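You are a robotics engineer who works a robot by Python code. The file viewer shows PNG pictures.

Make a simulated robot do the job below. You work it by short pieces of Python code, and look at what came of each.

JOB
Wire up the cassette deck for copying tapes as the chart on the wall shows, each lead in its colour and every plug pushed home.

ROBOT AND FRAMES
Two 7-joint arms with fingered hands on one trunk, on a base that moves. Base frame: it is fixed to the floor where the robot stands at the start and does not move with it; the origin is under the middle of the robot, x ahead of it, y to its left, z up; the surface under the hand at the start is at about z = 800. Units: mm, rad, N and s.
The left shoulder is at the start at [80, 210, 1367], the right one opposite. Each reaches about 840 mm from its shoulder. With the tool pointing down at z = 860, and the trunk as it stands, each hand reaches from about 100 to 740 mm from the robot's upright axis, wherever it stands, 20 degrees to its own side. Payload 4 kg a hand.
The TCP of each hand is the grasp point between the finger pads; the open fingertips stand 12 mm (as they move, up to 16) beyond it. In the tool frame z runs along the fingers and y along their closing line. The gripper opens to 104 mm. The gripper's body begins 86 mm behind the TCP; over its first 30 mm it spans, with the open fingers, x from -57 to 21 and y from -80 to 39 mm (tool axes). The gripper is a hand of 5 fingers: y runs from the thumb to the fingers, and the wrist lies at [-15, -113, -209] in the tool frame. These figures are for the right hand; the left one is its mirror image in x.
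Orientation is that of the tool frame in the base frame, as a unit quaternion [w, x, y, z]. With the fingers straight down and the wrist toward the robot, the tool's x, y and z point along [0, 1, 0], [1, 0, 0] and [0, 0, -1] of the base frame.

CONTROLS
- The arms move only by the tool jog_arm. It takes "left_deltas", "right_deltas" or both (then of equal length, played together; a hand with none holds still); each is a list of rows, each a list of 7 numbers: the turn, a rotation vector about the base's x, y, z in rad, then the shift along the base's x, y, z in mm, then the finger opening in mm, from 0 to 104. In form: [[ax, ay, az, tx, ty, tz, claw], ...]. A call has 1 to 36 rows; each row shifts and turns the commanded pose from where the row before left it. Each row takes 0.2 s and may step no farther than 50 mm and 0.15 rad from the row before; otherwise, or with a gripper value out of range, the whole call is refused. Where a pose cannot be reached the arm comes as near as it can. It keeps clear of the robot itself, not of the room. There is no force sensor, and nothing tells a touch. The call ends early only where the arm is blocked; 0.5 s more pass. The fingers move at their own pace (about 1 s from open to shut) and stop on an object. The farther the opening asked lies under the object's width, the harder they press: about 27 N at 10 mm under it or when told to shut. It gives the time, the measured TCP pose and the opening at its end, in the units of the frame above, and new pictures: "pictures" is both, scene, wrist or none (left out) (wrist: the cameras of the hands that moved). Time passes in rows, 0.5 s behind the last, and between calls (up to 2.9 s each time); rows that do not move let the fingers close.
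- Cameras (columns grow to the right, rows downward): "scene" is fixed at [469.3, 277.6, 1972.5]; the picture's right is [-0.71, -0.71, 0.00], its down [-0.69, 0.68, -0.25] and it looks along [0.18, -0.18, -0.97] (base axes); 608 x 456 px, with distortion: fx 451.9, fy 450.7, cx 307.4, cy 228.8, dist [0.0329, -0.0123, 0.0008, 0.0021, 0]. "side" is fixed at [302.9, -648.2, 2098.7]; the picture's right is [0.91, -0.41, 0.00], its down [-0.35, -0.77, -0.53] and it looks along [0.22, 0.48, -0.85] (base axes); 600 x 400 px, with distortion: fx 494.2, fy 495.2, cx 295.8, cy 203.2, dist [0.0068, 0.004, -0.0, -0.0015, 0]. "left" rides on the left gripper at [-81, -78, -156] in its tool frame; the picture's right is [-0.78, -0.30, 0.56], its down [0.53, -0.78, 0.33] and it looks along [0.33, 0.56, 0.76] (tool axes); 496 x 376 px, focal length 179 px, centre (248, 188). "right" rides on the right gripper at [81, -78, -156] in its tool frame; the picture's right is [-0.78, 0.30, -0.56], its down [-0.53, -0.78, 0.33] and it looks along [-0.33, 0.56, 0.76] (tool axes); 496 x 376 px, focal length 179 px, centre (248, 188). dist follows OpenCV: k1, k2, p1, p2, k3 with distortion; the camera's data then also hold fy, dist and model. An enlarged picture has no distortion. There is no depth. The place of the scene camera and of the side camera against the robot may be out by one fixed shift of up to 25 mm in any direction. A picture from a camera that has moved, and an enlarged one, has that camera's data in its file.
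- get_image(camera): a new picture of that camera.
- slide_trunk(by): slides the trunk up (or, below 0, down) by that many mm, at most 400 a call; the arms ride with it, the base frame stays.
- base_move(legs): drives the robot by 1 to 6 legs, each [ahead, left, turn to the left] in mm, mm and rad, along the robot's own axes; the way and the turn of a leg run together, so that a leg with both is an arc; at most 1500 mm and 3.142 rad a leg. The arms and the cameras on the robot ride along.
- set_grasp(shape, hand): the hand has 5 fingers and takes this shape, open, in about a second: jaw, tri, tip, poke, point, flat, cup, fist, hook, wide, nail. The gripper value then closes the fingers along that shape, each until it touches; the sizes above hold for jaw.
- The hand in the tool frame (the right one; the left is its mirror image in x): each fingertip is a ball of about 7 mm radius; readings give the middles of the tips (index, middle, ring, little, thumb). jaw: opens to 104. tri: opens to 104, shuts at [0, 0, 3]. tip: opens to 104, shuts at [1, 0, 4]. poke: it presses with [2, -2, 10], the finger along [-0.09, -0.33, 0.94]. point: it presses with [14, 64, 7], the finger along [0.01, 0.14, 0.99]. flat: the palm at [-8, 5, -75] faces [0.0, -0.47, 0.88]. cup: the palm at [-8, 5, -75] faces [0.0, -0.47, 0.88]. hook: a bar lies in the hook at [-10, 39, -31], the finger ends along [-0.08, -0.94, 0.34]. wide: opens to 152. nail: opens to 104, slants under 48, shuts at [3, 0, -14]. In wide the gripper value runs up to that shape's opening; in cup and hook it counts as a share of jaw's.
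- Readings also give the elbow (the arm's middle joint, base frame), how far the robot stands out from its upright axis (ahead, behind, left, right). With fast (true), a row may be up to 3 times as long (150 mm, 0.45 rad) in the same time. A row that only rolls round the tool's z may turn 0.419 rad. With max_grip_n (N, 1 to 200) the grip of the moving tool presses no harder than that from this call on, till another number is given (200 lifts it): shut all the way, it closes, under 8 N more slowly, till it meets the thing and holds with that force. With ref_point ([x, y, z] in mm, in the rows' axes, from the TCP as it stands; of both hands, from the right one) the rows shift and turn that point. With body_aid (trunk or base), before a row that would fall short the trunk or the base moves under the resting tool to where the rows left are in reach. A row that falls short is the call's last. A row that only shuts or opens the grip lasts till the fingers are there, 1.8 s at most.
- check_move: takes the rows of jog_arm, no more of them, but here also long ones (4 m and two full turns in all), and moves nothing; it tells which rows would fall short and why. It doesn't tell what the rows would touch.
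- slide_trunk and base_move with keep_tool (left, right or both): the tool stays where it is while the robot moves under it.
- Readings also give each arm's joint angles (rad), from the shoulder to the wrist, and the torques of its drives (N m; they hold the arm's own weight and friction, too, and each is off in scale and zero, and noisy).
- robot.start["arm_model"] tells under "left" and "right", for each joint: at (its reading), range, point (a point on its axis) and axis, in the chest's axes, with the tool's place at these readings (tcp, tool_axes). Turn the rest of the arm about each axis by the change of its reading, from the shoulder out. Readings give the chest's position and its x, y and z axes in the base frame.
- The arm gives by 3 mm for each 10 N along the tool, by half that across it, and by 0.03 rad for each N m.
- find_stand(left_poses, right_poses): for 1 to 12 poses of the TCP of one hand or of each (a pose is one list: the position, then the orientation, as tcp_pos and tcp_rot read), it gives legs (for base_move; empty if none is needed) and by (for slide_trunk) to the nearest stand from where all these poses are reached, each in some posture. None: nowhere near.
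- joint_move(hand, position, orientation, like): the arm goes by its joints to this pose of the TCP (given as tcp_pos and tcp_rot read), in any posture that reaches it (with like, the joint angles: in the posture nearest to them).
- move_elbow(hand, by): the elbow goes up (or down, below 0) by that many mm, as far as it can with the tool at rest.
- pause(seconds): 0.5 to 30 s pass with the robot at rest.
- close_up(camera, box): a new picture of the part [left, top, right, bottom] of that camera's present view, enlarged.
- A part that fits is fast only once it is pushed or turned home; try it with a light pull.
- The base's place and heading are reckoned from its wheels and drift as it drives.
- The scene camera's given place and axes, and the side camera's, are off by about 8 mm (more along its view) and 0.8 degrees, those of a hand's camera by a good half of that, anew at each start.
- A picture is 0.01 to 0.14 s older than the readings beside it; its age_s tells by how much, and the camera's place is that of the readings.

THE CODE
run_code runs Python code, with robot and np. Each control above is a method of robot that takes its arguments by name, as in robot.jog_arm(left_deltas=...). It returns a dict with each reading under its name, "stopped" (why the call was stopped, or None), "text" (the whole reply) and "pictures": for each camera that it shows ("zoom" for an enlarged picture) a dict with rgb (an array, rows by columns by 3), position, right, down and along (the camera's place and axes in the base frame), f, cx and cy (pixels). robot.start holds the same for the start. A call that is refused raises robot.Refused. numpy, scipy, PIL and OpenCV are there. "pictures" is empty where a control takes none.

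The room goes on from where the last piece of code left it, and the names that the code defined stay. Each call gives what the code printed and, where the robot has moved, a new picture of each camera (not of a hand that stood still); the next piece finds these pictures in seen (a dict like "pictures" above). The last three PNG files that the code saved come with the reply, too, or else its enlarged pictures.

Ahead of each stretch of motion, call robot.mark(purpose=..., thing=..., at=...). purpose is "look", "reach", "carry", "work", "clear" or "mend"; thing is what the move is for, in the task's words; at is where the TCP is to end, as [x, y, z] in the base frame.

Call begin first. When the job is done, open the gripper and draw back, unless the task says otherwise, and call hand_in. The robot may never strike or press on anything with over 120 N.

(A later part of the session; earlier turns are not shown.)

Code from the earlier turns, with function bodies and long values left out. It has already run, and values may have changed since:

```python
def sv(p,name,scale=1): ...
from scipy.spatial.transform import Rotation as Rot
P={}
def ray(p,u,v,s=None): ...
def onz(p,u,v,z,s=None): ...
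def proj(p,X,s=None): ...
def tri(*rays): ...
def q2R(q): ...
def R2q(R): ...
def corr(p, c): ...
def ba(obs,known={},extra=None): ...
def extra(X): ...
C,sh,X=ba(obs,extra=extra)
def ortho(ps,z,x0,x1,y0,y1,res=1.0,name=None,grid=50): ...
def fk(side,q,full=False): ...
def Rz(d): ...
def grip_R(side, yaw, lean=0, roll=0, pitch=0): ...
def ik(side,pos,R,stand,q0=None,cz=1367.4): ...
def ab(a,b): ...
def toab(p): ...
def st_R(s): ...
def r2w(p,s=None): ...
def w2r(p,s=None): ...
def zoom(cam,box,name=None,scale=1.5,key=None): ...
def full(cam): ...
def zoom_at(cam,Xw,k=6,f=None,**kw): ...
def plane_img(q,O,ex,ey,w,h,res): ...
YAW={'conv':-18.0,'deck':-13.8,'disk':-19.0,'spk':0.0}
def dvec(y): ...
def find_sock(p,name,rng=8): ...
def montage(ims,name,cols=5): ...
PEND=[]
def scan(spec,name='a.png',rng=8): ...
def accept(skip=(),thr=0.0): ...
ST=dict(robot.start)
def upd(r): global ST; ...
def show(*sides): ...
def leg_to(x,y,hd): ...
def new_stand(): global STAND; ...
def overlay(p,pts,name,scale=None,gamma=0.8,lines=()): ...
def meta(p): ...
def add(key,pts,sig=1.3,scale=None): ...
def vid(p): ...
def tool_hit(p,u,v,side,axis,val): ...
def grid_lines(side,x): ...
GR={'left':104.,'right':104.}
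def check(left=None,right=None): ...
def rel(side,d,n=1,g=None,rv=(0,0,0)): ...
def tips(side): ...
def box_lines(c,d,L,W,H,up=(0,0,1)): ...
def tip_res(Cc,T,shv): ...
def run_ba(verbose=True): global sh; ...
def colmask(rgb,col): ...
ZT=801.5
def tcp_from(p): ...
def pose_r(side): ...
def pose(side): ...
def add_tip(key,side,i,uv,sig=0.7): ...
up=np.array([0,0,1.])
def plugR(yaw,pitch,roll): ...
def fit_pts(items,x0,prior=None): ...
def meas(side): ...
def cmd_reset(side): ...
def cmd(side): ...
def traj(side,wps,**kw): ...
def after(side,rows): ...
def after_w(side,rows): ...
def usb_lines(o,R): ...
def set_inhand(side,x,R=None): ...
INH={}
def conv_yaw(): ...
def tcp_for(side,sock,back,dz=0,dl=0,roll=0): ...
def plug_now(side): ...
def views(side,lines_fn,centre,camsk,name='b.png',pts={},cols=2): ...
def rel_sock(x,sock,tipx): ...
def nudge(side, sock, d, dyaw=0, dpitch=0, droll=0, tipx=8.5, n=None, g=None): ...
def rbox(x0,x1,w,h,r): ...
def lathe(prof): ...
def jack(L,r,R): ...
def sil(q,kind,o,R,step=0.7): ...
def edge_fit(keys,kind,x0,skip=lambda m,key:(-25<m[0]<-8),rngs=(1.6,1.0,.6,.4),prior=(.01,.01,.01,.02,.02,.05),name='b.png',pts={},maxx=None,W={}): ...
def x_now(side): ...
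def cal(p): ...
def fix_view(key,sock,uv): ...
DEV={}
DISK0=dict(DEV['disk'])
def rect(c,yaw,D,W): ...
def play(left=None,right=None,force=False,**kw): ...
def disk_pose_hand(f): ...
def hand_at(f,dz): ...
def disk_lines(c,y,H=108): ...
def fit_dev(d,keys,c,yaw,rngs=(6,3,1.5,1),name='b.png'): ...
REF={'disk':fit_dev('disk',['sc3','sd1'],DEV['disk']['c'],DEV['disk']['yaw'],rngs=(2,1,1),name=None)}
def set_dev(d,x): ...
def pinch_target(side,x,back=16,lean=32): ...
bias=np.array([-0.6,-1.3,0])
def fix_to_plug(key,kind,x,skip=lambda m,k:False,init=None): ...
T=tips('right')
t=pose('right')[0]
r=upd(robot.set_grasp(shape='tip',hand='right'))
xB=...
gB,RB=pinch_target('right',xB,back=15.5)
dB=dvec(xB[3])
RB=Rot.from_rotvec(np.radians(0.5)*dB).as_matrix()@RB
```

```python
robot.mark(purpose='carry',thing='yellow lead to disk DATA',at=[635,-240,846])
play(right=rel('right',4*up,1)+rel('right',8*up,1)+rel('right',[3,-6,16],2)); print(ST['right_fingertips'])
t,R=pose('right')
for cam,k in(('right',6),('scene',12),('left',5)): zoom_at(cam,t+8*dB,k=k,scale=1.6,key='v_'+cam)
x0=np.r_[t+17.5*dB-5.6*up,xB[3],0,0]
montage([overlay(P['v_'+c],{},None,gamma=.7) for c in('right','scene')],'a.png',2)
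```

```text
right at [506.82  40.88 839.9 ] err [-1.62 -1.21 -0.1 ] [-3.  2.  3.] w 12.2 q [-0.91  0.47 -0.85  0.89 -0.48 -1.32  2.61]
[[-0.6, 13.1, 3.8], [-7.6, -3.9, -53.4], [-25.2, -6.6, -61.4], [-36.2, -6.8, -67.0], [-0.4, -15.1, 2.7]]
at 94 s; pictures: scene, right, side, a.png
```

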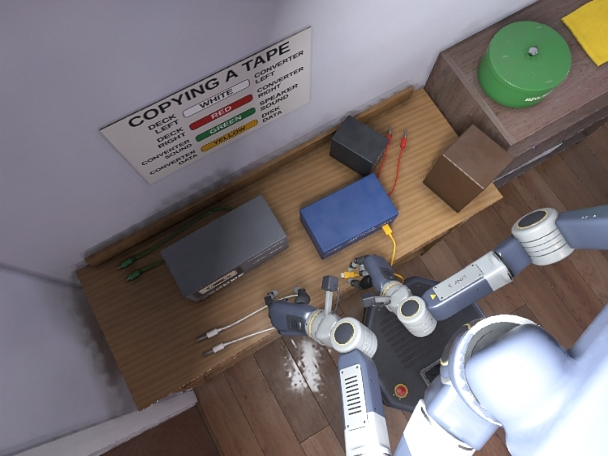

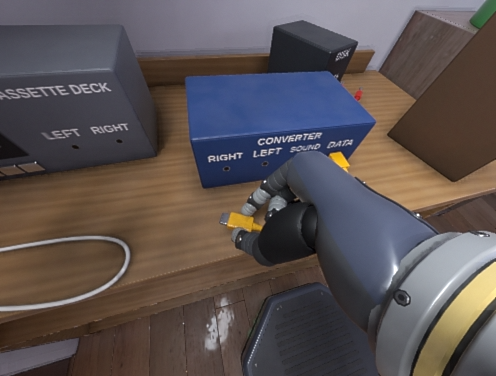

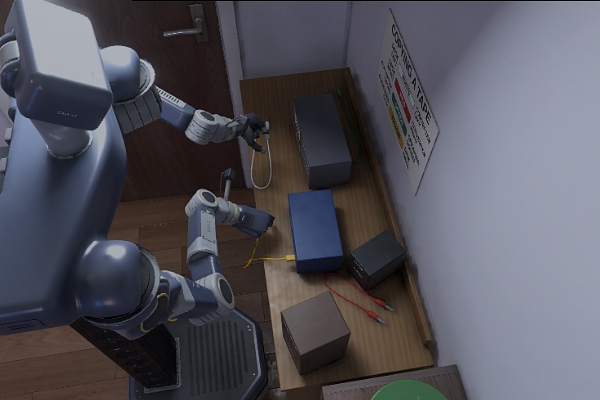

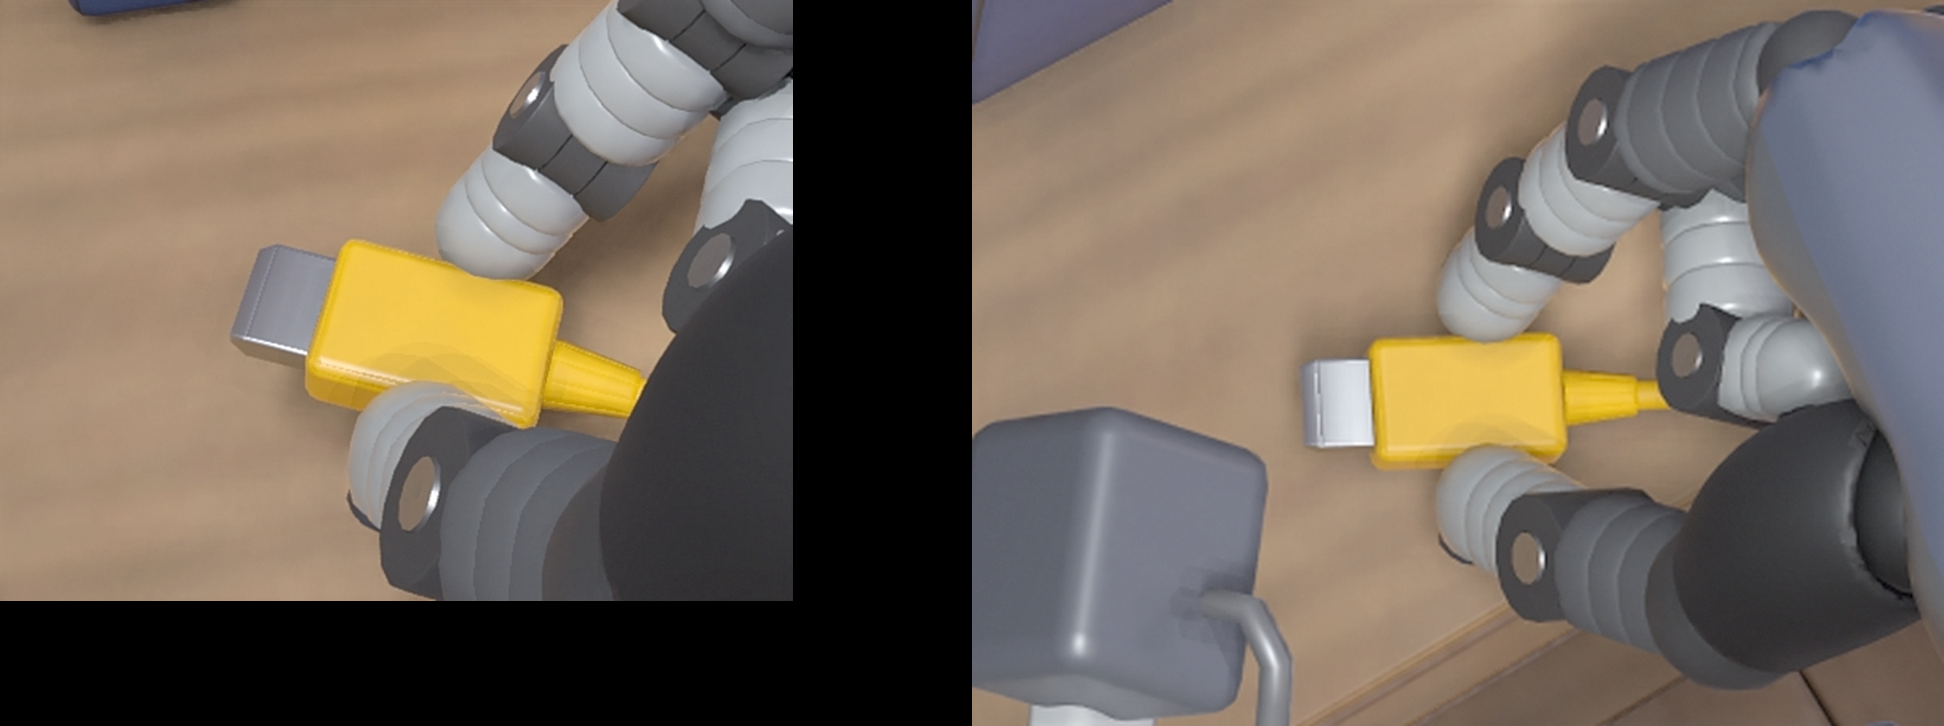

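```python
xb=edge_fit(['v_right'],'usb',x0,rngs=(3,1.6,1,.6,.4),prior=(.01,.01,.3,.02,.1,.2),name=None); set_inhand('right',xb); print(INH['right'],[plugR(*xb[3:]).T@(tips('right')[i]-xb[:3]) for i in(0,4)])
zoom_at('scene',[730,-225,860],k=5,scale=1.3,key='d_scene'); zoom_at('side',[730,-225,860],k=5,scale=1.3,key='d_side')
_ef=edge_fit
def fit_dev(d,keys,c,yaw,rngs=(4,2,1.5,1),name='b.png'):
    x0=np.r_[c[:2],ZT+DEV[d]['H']/2,yaw,0,0]
    x=edge_fit(keys,d,x0,skip=lambda m,k:m[2]<0,rngs=rngs,prior=(.001,.001,3e4,.001,3e4,3e4),name=None)
    if name: montage([overlay(P[k],{},None,gamma=.6,lines=[(l,(0,255,0)) for l in box_lines(x[:3],dvec(x[3]),DEV[d]['D'],DEV[d]['W'],DEV[d]['H'])]) for k in keys],name,2)
    return x
ref=fit_dev('disk',['sc3','sd1'],DISK0['c'],DISK0['yaw'],name=None); REF['disk']=ref
xd=fit_dev('disk',['d_scene','d_side'],DEV['disk']['c'],DEV['disk']['yaw'],name=None); xd[:2]+=DISK0['c'][:2]-ref[:2]; set_dev('disk',xd); print(X['disk_D'],YAW)
scan({'scene':['disk_D'],'side':['disk_D']},'c.png')
tp,Rp=tcp_for('right','disk_D',8.7+12); print(tp)
rows=traj('right',[([495,-20,890],grip_R('right',30,32),0),([510,-120,918],grip_R('right',15,32),0),([588,-203,915],grip_R('right',4,32),0),(tp+[-4,7,26],grip_R('right',8,32),0),(tp,Rp,0)],v=26,w=.1)
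check(right=rows)
```

```text
v_right 112 med|e| 0.05;
fit [518.21  53.64 835.95  46.85   1.7   -0.11]
(array([12.46, -2.11, 12.64]), array([[ 0.86, -0.07,  0.5 ],
       [-0.08, -1.  , -0.01],
       [ 0.5 , -0.03, -0.86]])) [array([-16.86, -13.96,   0.97]), array([-15.06,  14.18,   2.25])]
  sc3 347 med|e| 0.05;  sd1 252 med|e| 0.14;
fit [ 756.3  -170.18  855.6   -18.94    0.      0.  ]
  d_scene 361 med|e| 0.21;  d_side 285 med|e| 0.27;
fit [ 734.79 -222.87  855.6    10.44   -0.      0.  ]
[ 669.98 -233.31  840.91] {'conv': np.float64(-17.914694821885334), 'deck': np.float64(-13.61876554152471), 'disk': np.float64(10.444779991992675), 'spk': 0.0}
0 scene disk_D 0.23 [-8.   2.4]
1 side disk_D 0.84 [-0.6 -3.8]
[ 632.82 -240.99  845.57]
17 rows: every row is in reach
right fingertips at the last pose, as now bent (base frame): [[636.0, -255.0, 843.0], [599.0, -243.0, 888.0], [580.0, -242.0, 886.0], [568.0, -243.0, 886.0], [633.0, -228.0, 844.0]]
at 94 s; pictures: scene, side, c.png
```

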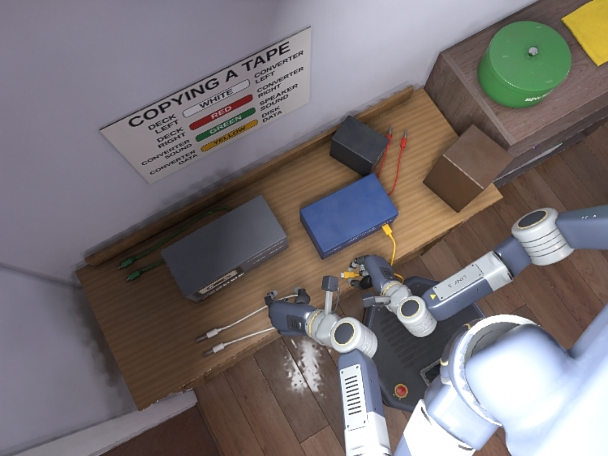

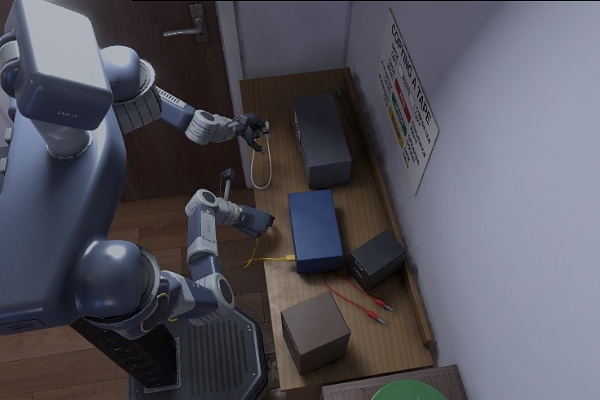

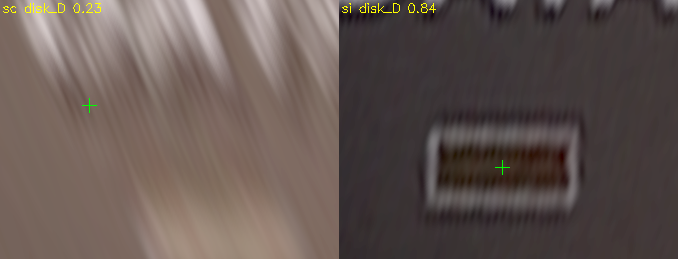

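```python
PEND.clear(); nD=dvec(YAW['disk']); X['disk_D']=X['disk_D']+1.05*nD
tp,Rp=tcp_for('right','disk_D',8.7+12)
rows=traj('right',[([495,-20,890],grip_R('right',30,32),0),([510,-120,918],grip_R('right',15,32),0),([588,-203,915],grip_R('right',4,32),0),(tp+[-4,7,26],grip_R('right',8,32),0),(tp,Rp,0)],v=22,w=.1)
k=next(i for i in range(len(rows)) if after_w('right',rows[:i+1])[0][0]>575)+1
robot.mark(purpose='carry',thing='yellow lead to disk DATA',at=list(tp))
play(right=rows[:k],max_grip_n=9,blend=0); print(ST['right_fingertips'],ST['right_elbow'])
a=overlay(zoom_at('scene',[540,-170,860],k=3.5,scale=1.4),{},None); b=overlay(zoom_at('side',[540,-200,860],k=3.5,scale=1.5),{},None,gamma=.55); montage([a,b],'a.png')
```

```text
right at [ 575.8  -194.18  915.1 ] err [-0.8  -0.54 -0.71] [-7. -2.  5.] w 11.5 q [-0.44  0.25 -0.6   1.33 -0.69 -1.6   2.44]
[[-0.6, 13.1, 3.8], [-7.8, -2.7, -56.2], [-25.0, -5.0, -62.0], [-36.3, -5.9, -68.8], [-0.4, -15.1, 2.7]] [229.0, -305.0, 1071.2]
at 98 s; pictures: scene, right, side, a.png
```

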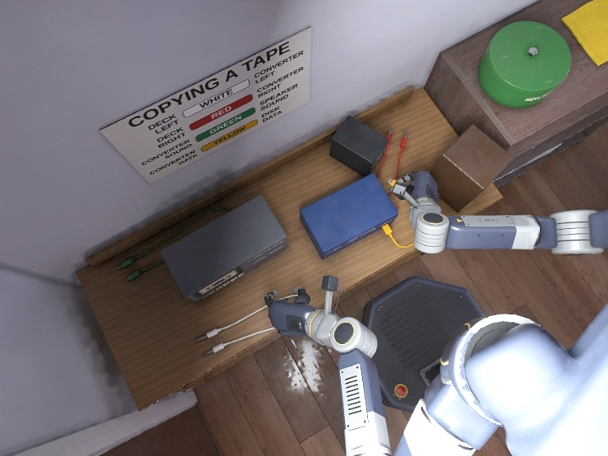

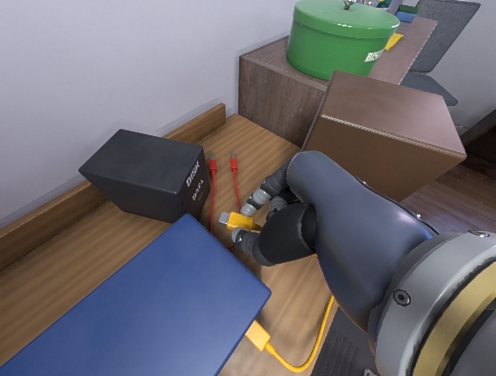

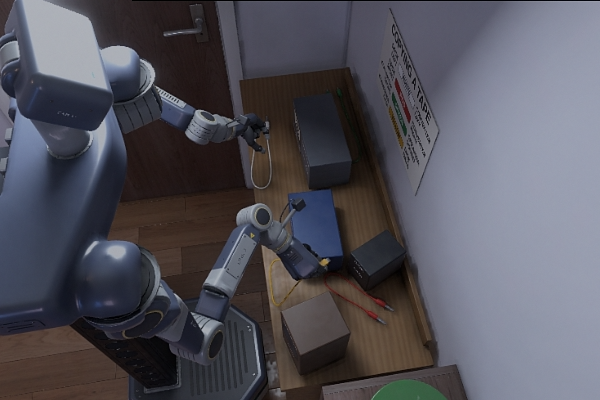

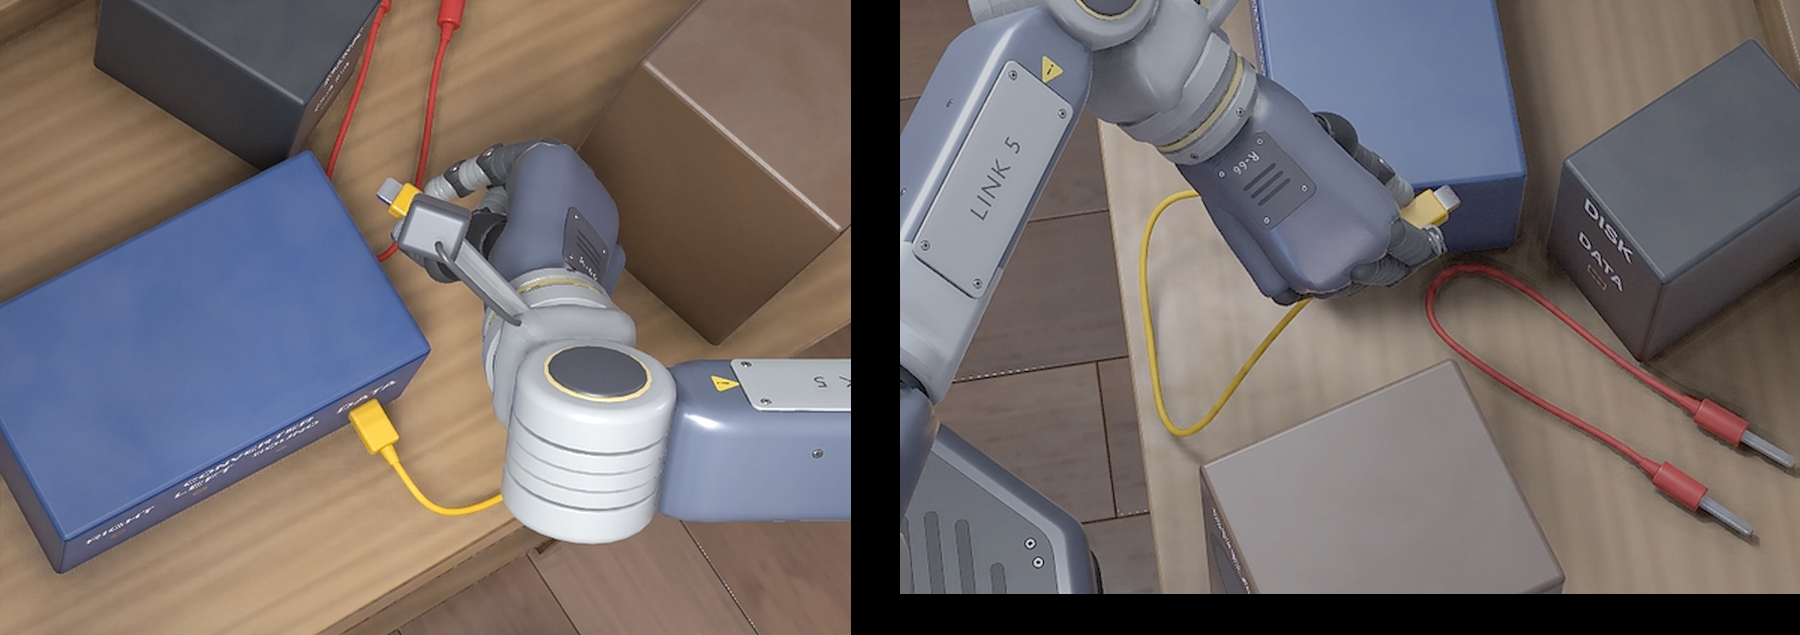

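```python
play(right=rows[k:],blend=0); print(ST['right_fingertips'],ST['right_elbow'])
def sock_views(side,sock,camsk,centre):
    out=[]
    for cam,k in camsk:
        p=zoom_at(cam,centre,k=k,scale=1.5,key='v_'+cam)
        if p is None: continue
        uv,sc,d,vis=find_sock(p,sock,7); print(cam,'socket score %.2f'%sc,np.array(d),'px',uv); p['suv']=uv; p['ssc']=sc; out.append(vis)
    return out
vis=sock_views('right','disk_D',[('right',5),('side',12),('scene',12)],X['disk_D']-18*nD); montage(vis,'a.png')
o,R=plug_now('right')
montage([overlay(P['v_'+c],{'s':X['disk_D']},None,gamma=.55,lines=usb_lines(o,R)) for c in('right','side','scene')],'b.png',2)
```

```text
right at [ 634.3  -239.56  846.23] err [0.46 1.24 0.66] [-1. -1.  4.] w 11.6 q [-0.37  0.36 -0.54  0.99 -0.64 -1.3   2.46]
[[0.8, 12.7, 4.0], [-6.8, -2.7, -57.5], [-25.1, -5.3, -64.1], [-36.3, -5.9, -68.8], [-0.4, -15.1, 2.7]] [257.7, -308.1, 1079.5]
right socket score 0.26 [-4.4 -1.9] px [246.22 291.09]
side socket score 0.82 [-1.2 -6.4] px [537.3  255.82]
scene socket score 0.22 [ 2.9 -6.3] px [375.75 286.84]
at 100 s; pictures: scene, right, side, a.png, b.png
```

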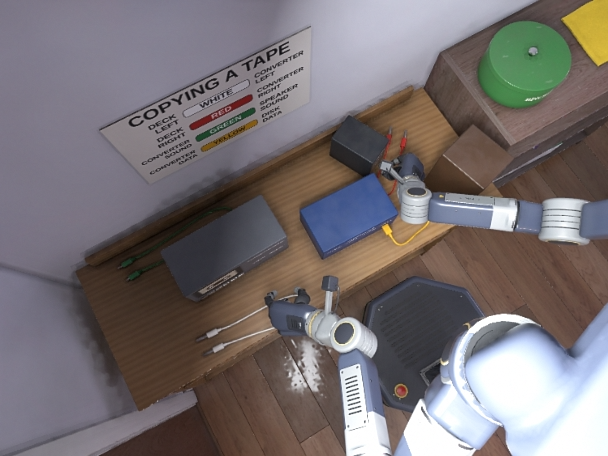

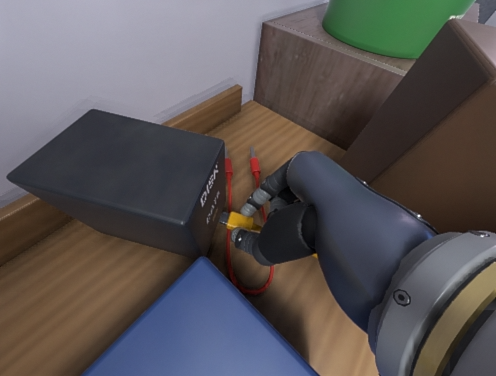

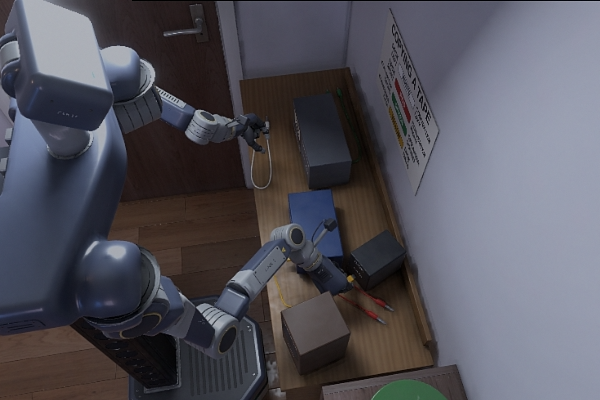

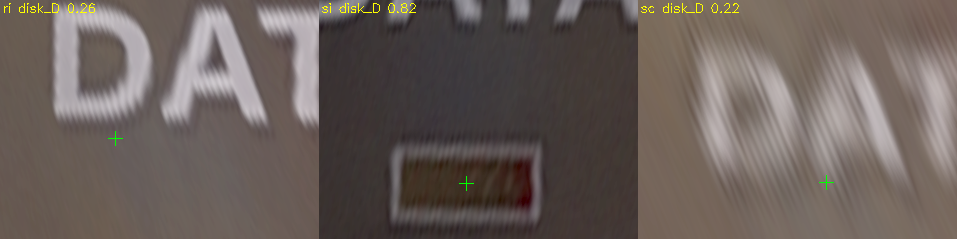

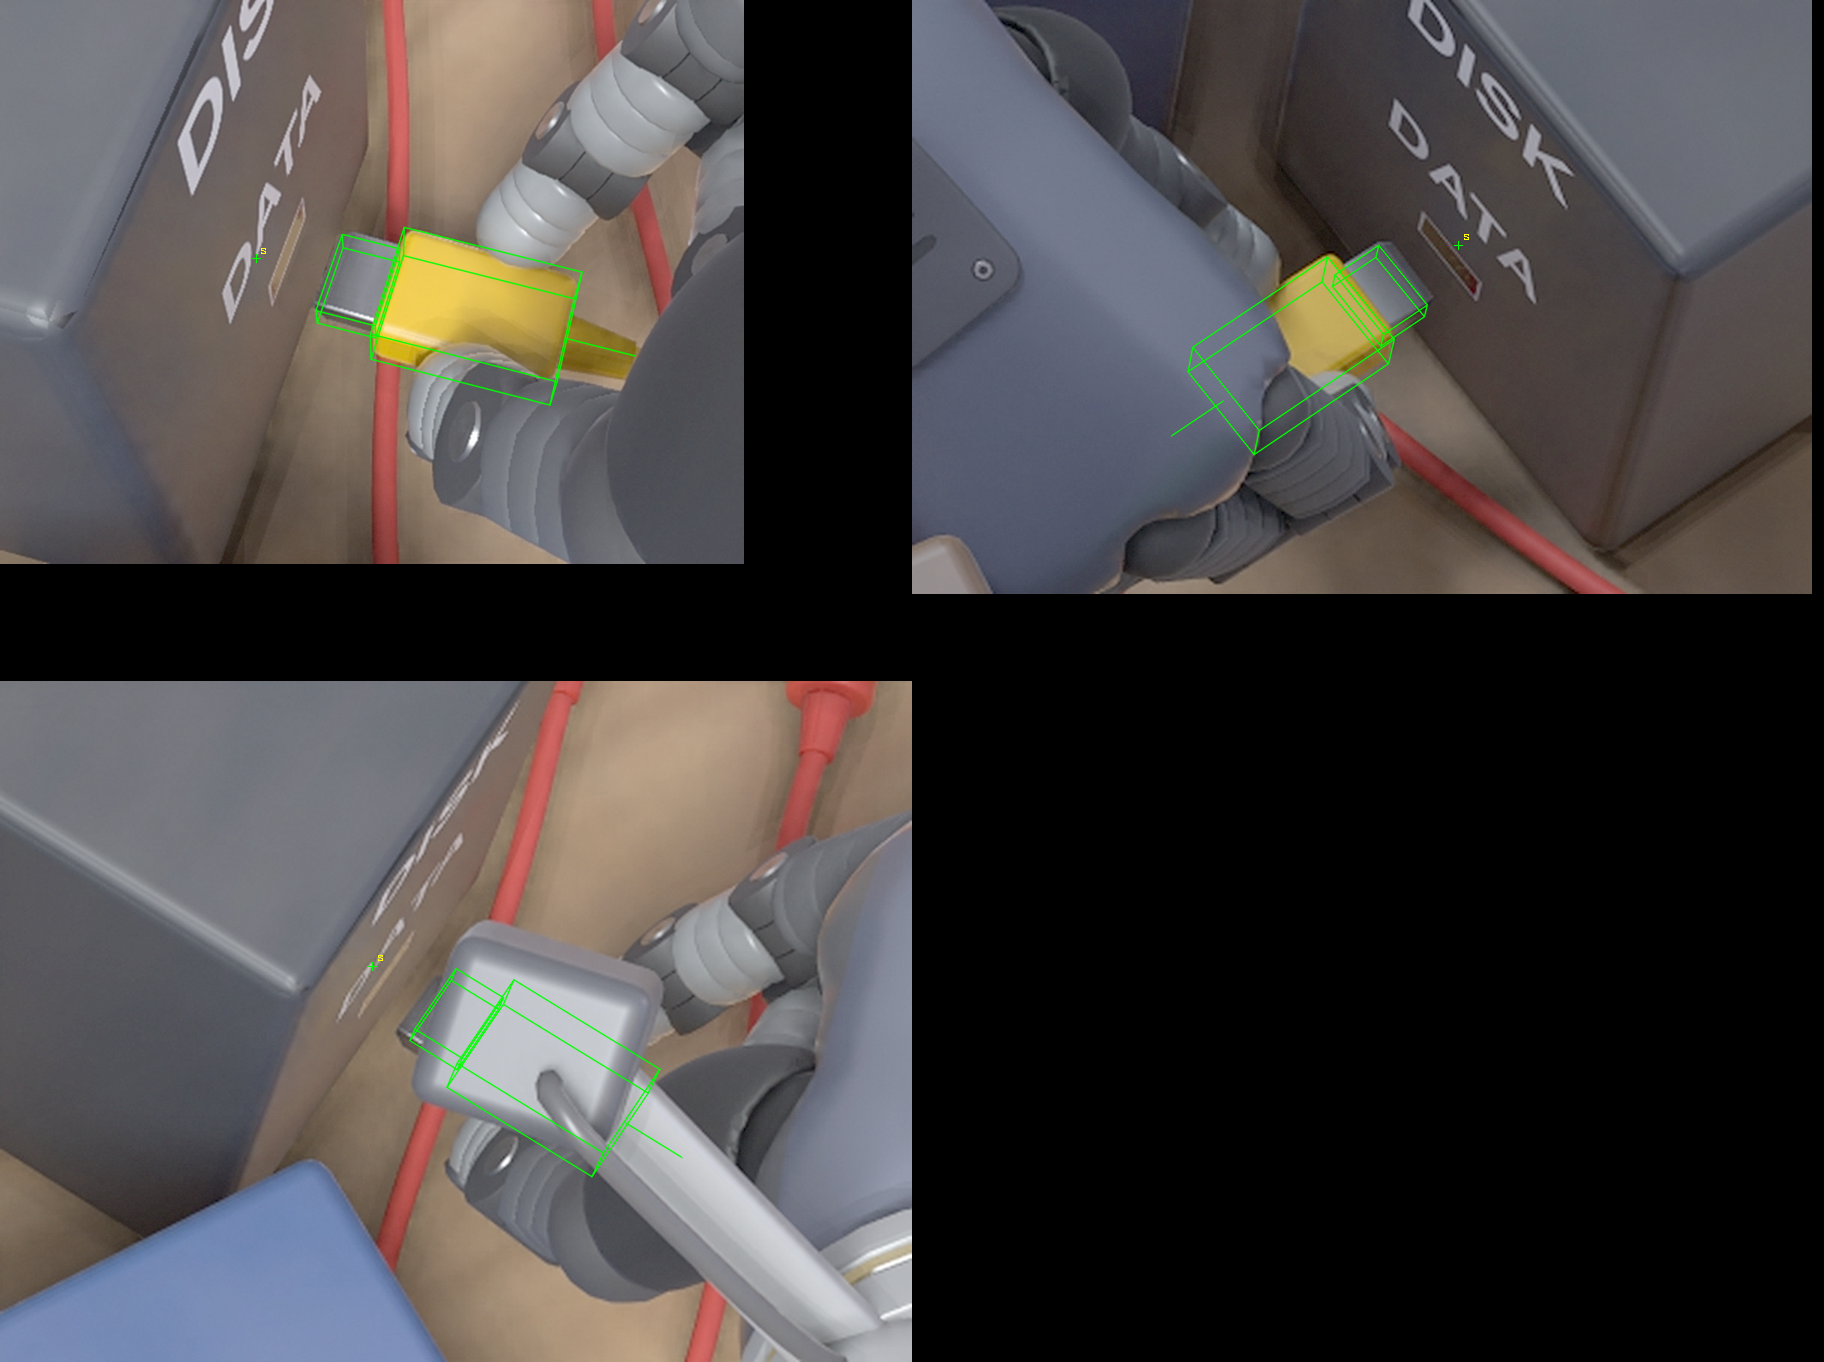

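```python
a=onz(cal(P['v_side']),*P['v_side']['suv'],840.9); b=onz(cal(P['v_scene']),386,976-681,840.9); print(a,b,tri(ray(cal(P['v_side']),*P['v_side']['suv']),ray(cal(P['v_scene']),386,976-681)))
X['disk_D']=(a+b)/2
def refix(keys,sock,init={}):
    for k in keys:
        if k in init: fix_view(k,sock,init[k])
        uv,sc,d,vis=find_sock(P[k],sock,3 if k in init else 7)
        if sc>0.55: fix_view(k,sock,uv)
        else: print(k,'socket not found',sc)
refix(['v_right','v_side'],'disk_D',{'v_right':(288,252)})
x0=x_now('right'); x0[:3]+=P['v_right']['fix']
sk=lambda m,k:(-25<m[0]<-8) or (k=='v_side' and m[0]<-7)
xb=edge_fit(['v_right','v_side'],'usb',x0,skip=sk,rngs=(2.5,1.6,1,.6,.4),pts={'s':X['disk_D']}); rel_sock(xb,'disk_D',8.7); print(x0)
```

```text
[ 668.9  -234.14  840.9 ] [ 668.37 -233.4   840.9 ] (array([ 668.83, -233.83,  840.06]), [0.3096954062131414, 0.30969540621317354])
v_right shift [ 1.35  2.02 -0.38]
v_right socket not found 0.46507206559181213
v_side shift [-0.3   0.37  0.04]
  v_right 115 med|e| 0.08;  v_side 59 med|e| 0.06;
fit [ 653.5  -234.93  840.77    8.71    0.98   -1.87]
tip vs socket (along,left,up) [-6.4   1.34  0.02] yaw err -1.7 pitch 1.0 roll -1.9
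[ 653.13 -234.42  840.82   10.65    0.03   -0.04]
at 100 s; pictures: b.png
```

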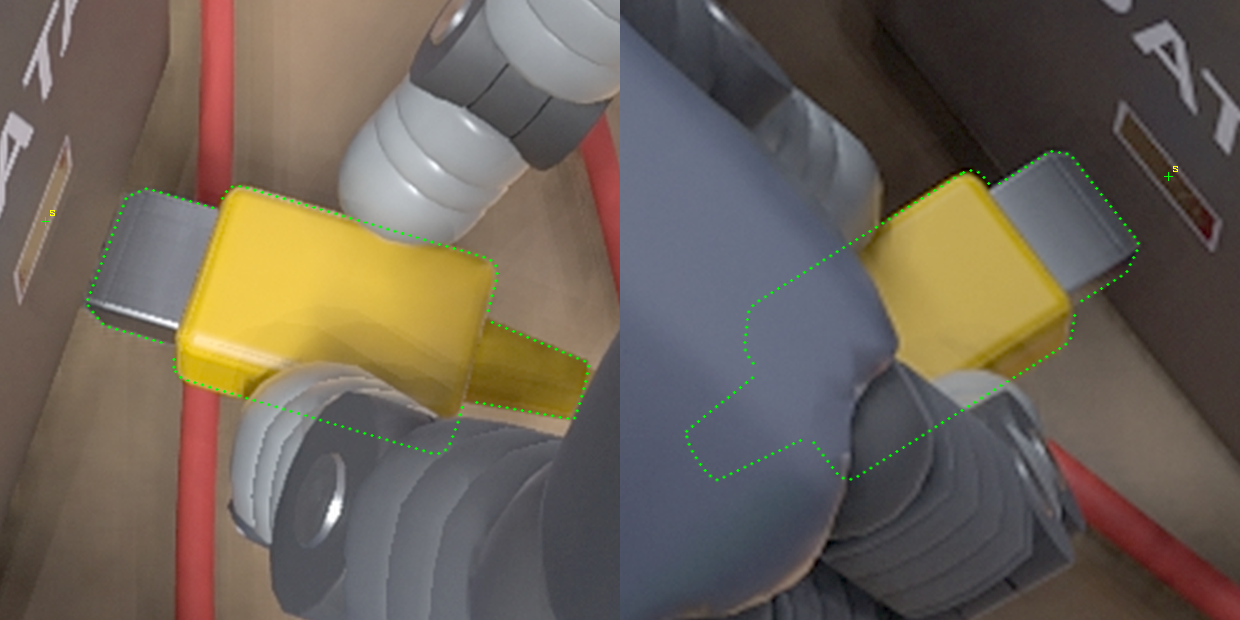

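```python
def set_inhand(side,x,key=None):
    t,Rt=pose(side)
    if key: t=t+P[key].get('fix',0)
    INH[side]=(Rt.T@(x[:3]-t),Rt.T@plugR(*x[3:]))
set_inhand('right',xb,'v_right')
robot.mark(purpose='work',thing='yellow plug into disk DATA',at=list(X['disk_D']-18*nD+[0,0,5]))
play(right=nudge('right','disk_D',[3,-1.4,0],dyaw=1.7,dpitch=-1,droll=1)+nudge('right','disk_D',[7.5,0,0],n=3),blend=0,max_grip_n=12); print(ST['right_fingertips'],ST['right_joint torques'])
views('right',None,X['disk_D']-10*nD,[('right',6,1.8),('side',12,1.5)],pts={'s':X['disk_D']})
```

```text
right at [ 643.99 -240.6   845.32] err [-0.69  0.49 -0.71] [-1. -3. -2.] w 11.5 q [-0.36  0.39 -0.53  0.97 -0.61 -1.27  2.41]
[[1.6, 12.0, 3.2], [-6.8, -2.7, -57.5], [-25.1, -5.3, -64.1], [-36.7, -5.5, -70.0], [-0.4, -15.1, 2.7]] [0.44, 11.56, 1.16, 3.9, -1.34, 0.4, -0.01]
[(676, 892, 3), (594, 900, 3)]
at 101 s; pictures: scene, right, side, b.png
```

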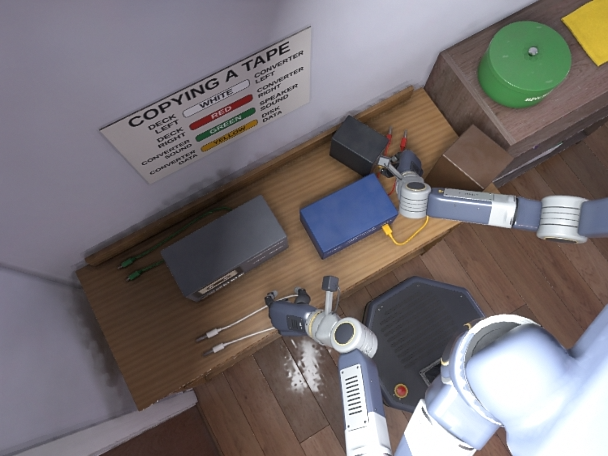

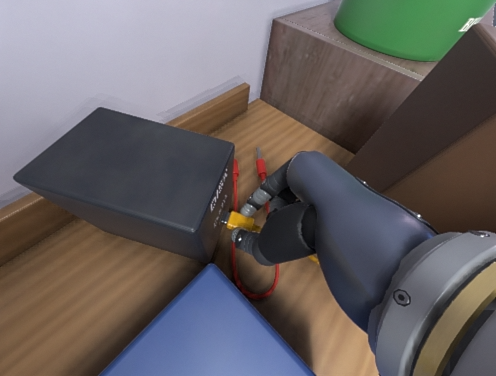

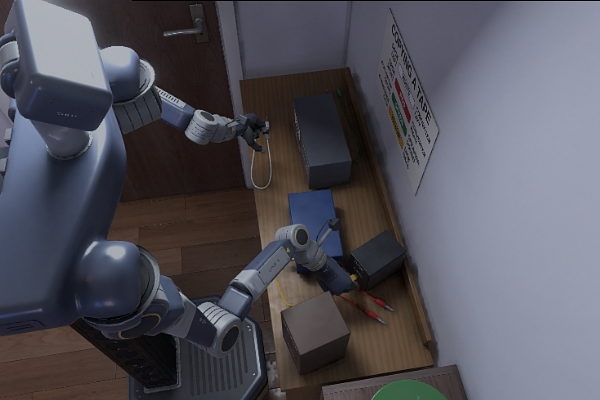

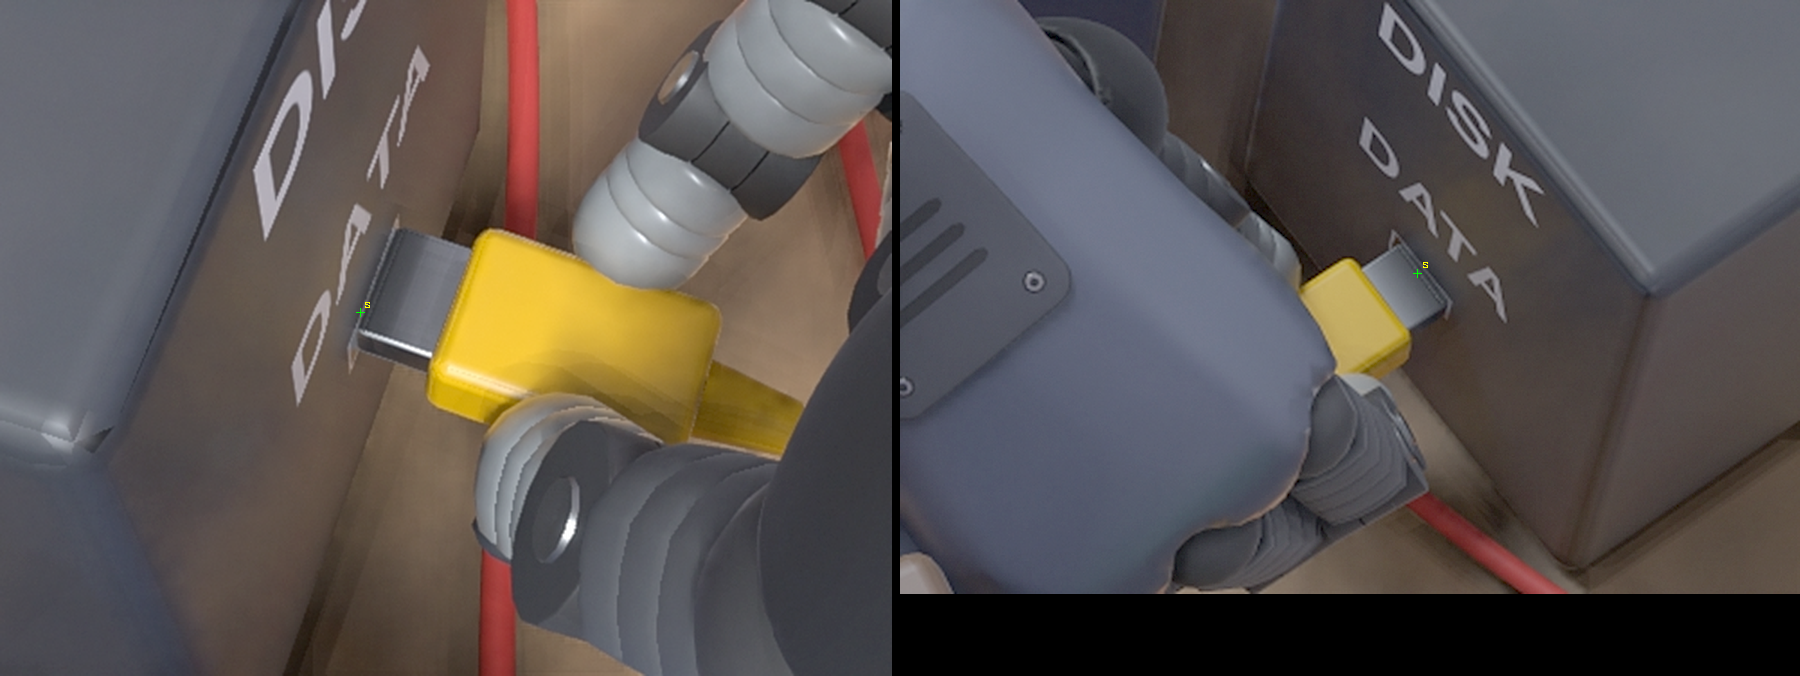

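```python
a=onz(cal(P['v_side']),1421-900,274,840.9); print(a-X['disk_D']); X['disk_D']=a
fix_view('v_right','disk_D',(374,293))
x0=np.r_[X['disk_D']-7*nD,YAW['disk'],0,0]
xb=edge_fit(['v_right','v_side'],'usb',x0,skip=sk,maxx=5,rngs=(2,1.6,1,.6,.4),pts={'s':X['disk_D']}); rel_sock(xb,'disk_D',8.7)
```

```text
[ 0.44 -0.41  0.  ]
v_right shift [ 0.78  1.82 -0.47]
  v_right 86 med|e| 0.13;  v_side 35 med|e| 0.07;
fit [ 661.65 -236.08  840.55    9.15    4.5    -1.35]
tip vs socket (along,left,up) [ 1.02 -0.71  0.33] yaw err -1.3 pitch 4.5 roll -1.4
at 101 s; pictures: b.png
```

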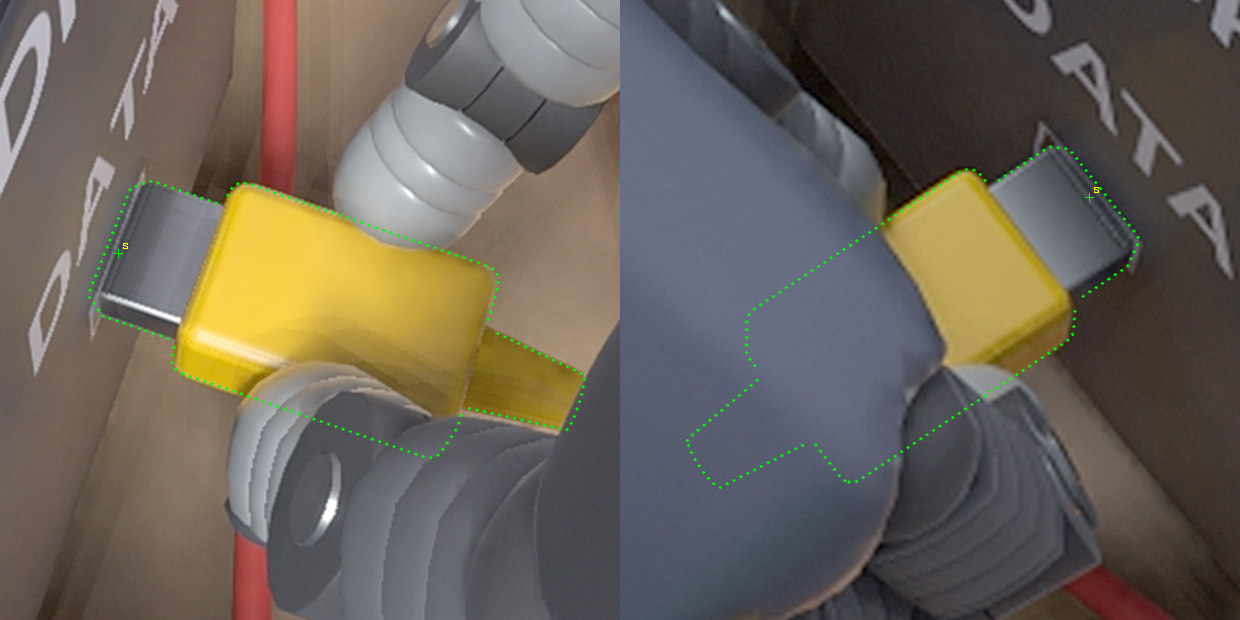

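```python
play(right=nudge('right','disk_D',[0,1.0,0.8],n=1)+nudge('right','disk_D',[4,0,0],n=2),blend=0,max_grip_n=16); print(ST['right_fingertips'],ST['right_joint torques'])
views('right',None,X['disk_D']-10*nD,[('right',6,1.8),('side',12,1.5)],pts={'s':X['disk_D']})
```

```text
right at [ 647.5  -239.3   846.84] err [-0.93  0.09  0.01] [-2. -1. -5.] w 9.4 q [-0.34  0.41 -0.57  0.95 -0.59 -1.28  2.42]
[[-0.2, 13.1, 4.3], [-9.1, -3.2, -58.7], [-24.5, -3.5, -65.0], [-36.8, -6.0, -71.5], [-2.6, -12.8, 2.4]] [-0.35, 10.65, 0.42, 4.1, -1.23, 0.55, 0.01]
[(676, 892, 3), (594, 900, 3)]
at 102 s; pictures: scene, right, side, b.png
```

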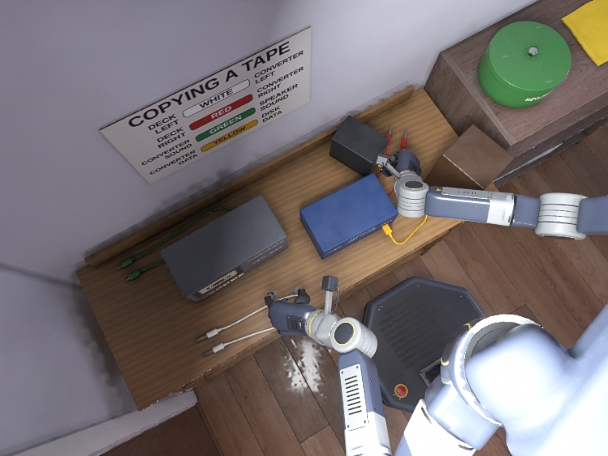

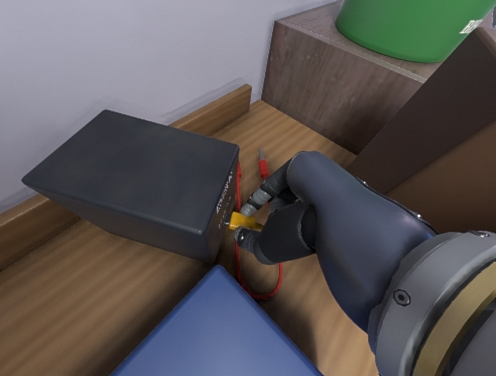

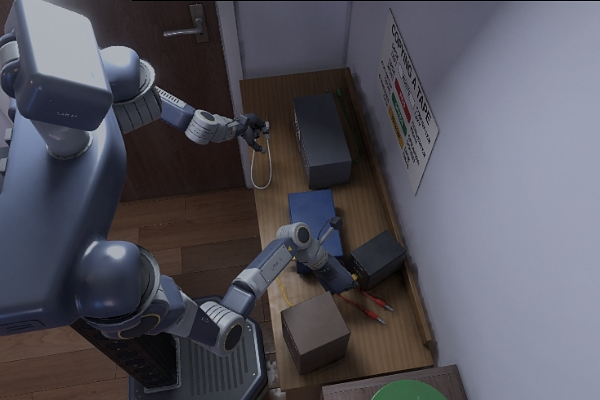

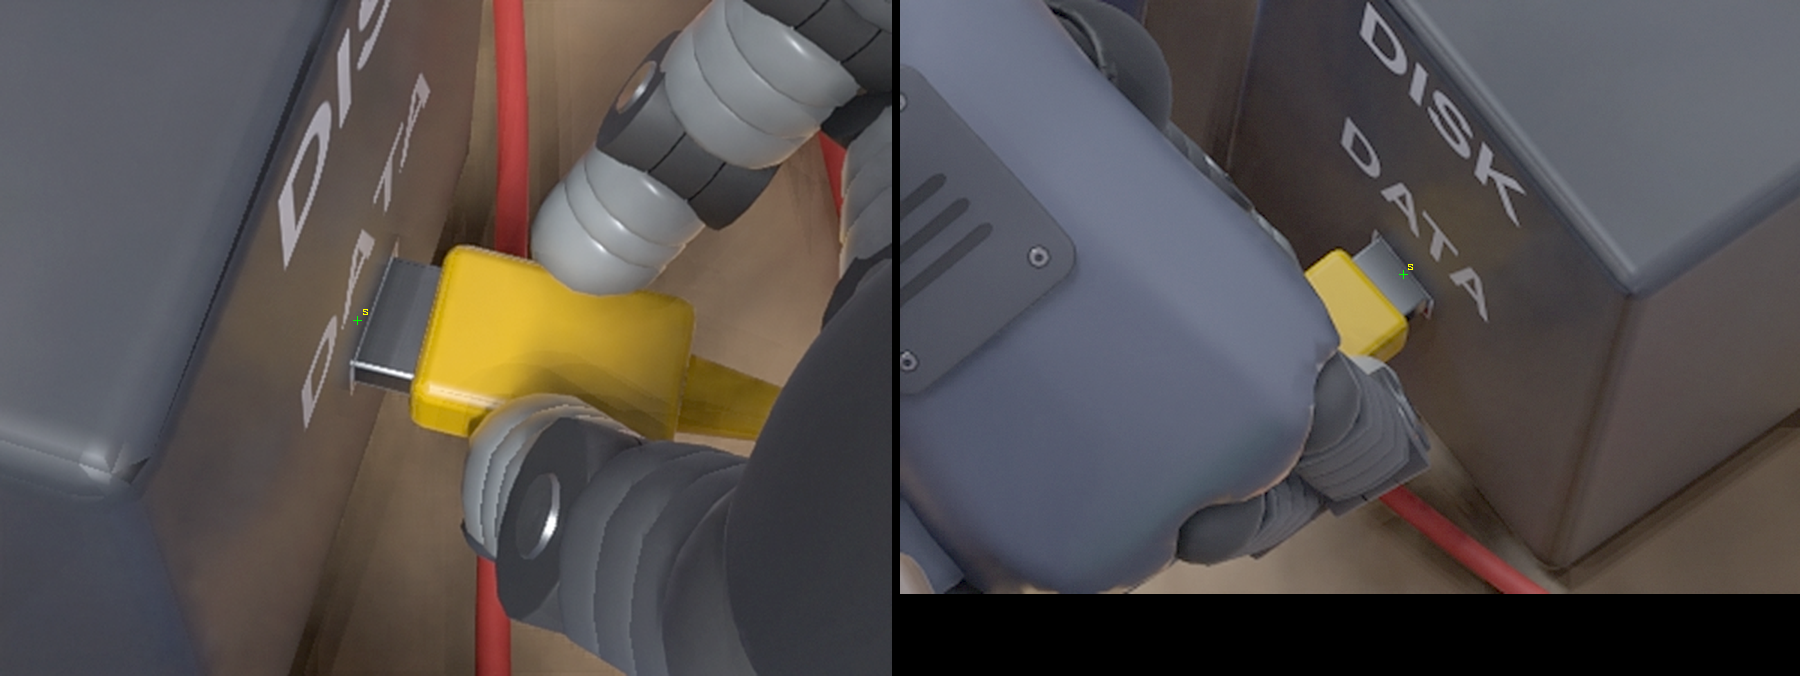

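```python
fix_view('v_right','disk_D',(374,318))
x0=np.r_[X['disk_D']-5.8*nD,YAW['disk']+3,0,0]
xb=edge_fit(['v_right','v_side'],'usb',x0,skip=sk,maxx=4,rngs=(2,1.6,1,.6,.4),name=None); rel_sock(xb,'disk_D',0)
dl=np.clip(np.radians(xb[3]-YAW['disk'])*20,-1.5,1.5); print(dl)
play(right=nudge('right','disk_D',[1.5,dl,0],n=1)+nudge('right','disk_D',[4.5,0,0],n=2),blend=0); print(ST['right_fingertips'],ST['right_joint torques'])
views('right',None,X['disk_D']-10*nD,[('right',6,1.8),('side',12,1.5)],pts={'s':X['disk_D']})
```

```text
v_right shift [ 1.38  0.91 -0.06]
  v_right 72 med|e| 0.09;  v_side 31 med|e| 0.07;
fit [ 663.65 -235.35  841.08   13.76    1.68   -2.4 ]
tip vs socket (along,left,up) [-5.55 -0.16  0.18] yaw err 3.3 pitch 1.7 roll -2.4
1.1562835559519193
right at [ 652.83 -237.9   847.77] err [-1.29 -0.73  0.94] [-1. -1. -7.] w 8.2 q [-0.35  0.43 -0.57  0.93 -0.58 -1.28  2.42]
[[7.1, 7.5, 3.0], [-9.1, -3.2, -58.7], [-24.5, -3.5, -65.0], [-36.8, -6.0, -71.5], [-2.5, -5.6, 1.0]] [-1.36, 11.39, 0.69, 4.25, -0.77, 1.11, -0.04]
[(676, 892, 3), (594, 900, 3)]
at 103 s; pictures: scene, right, side, b.png
```

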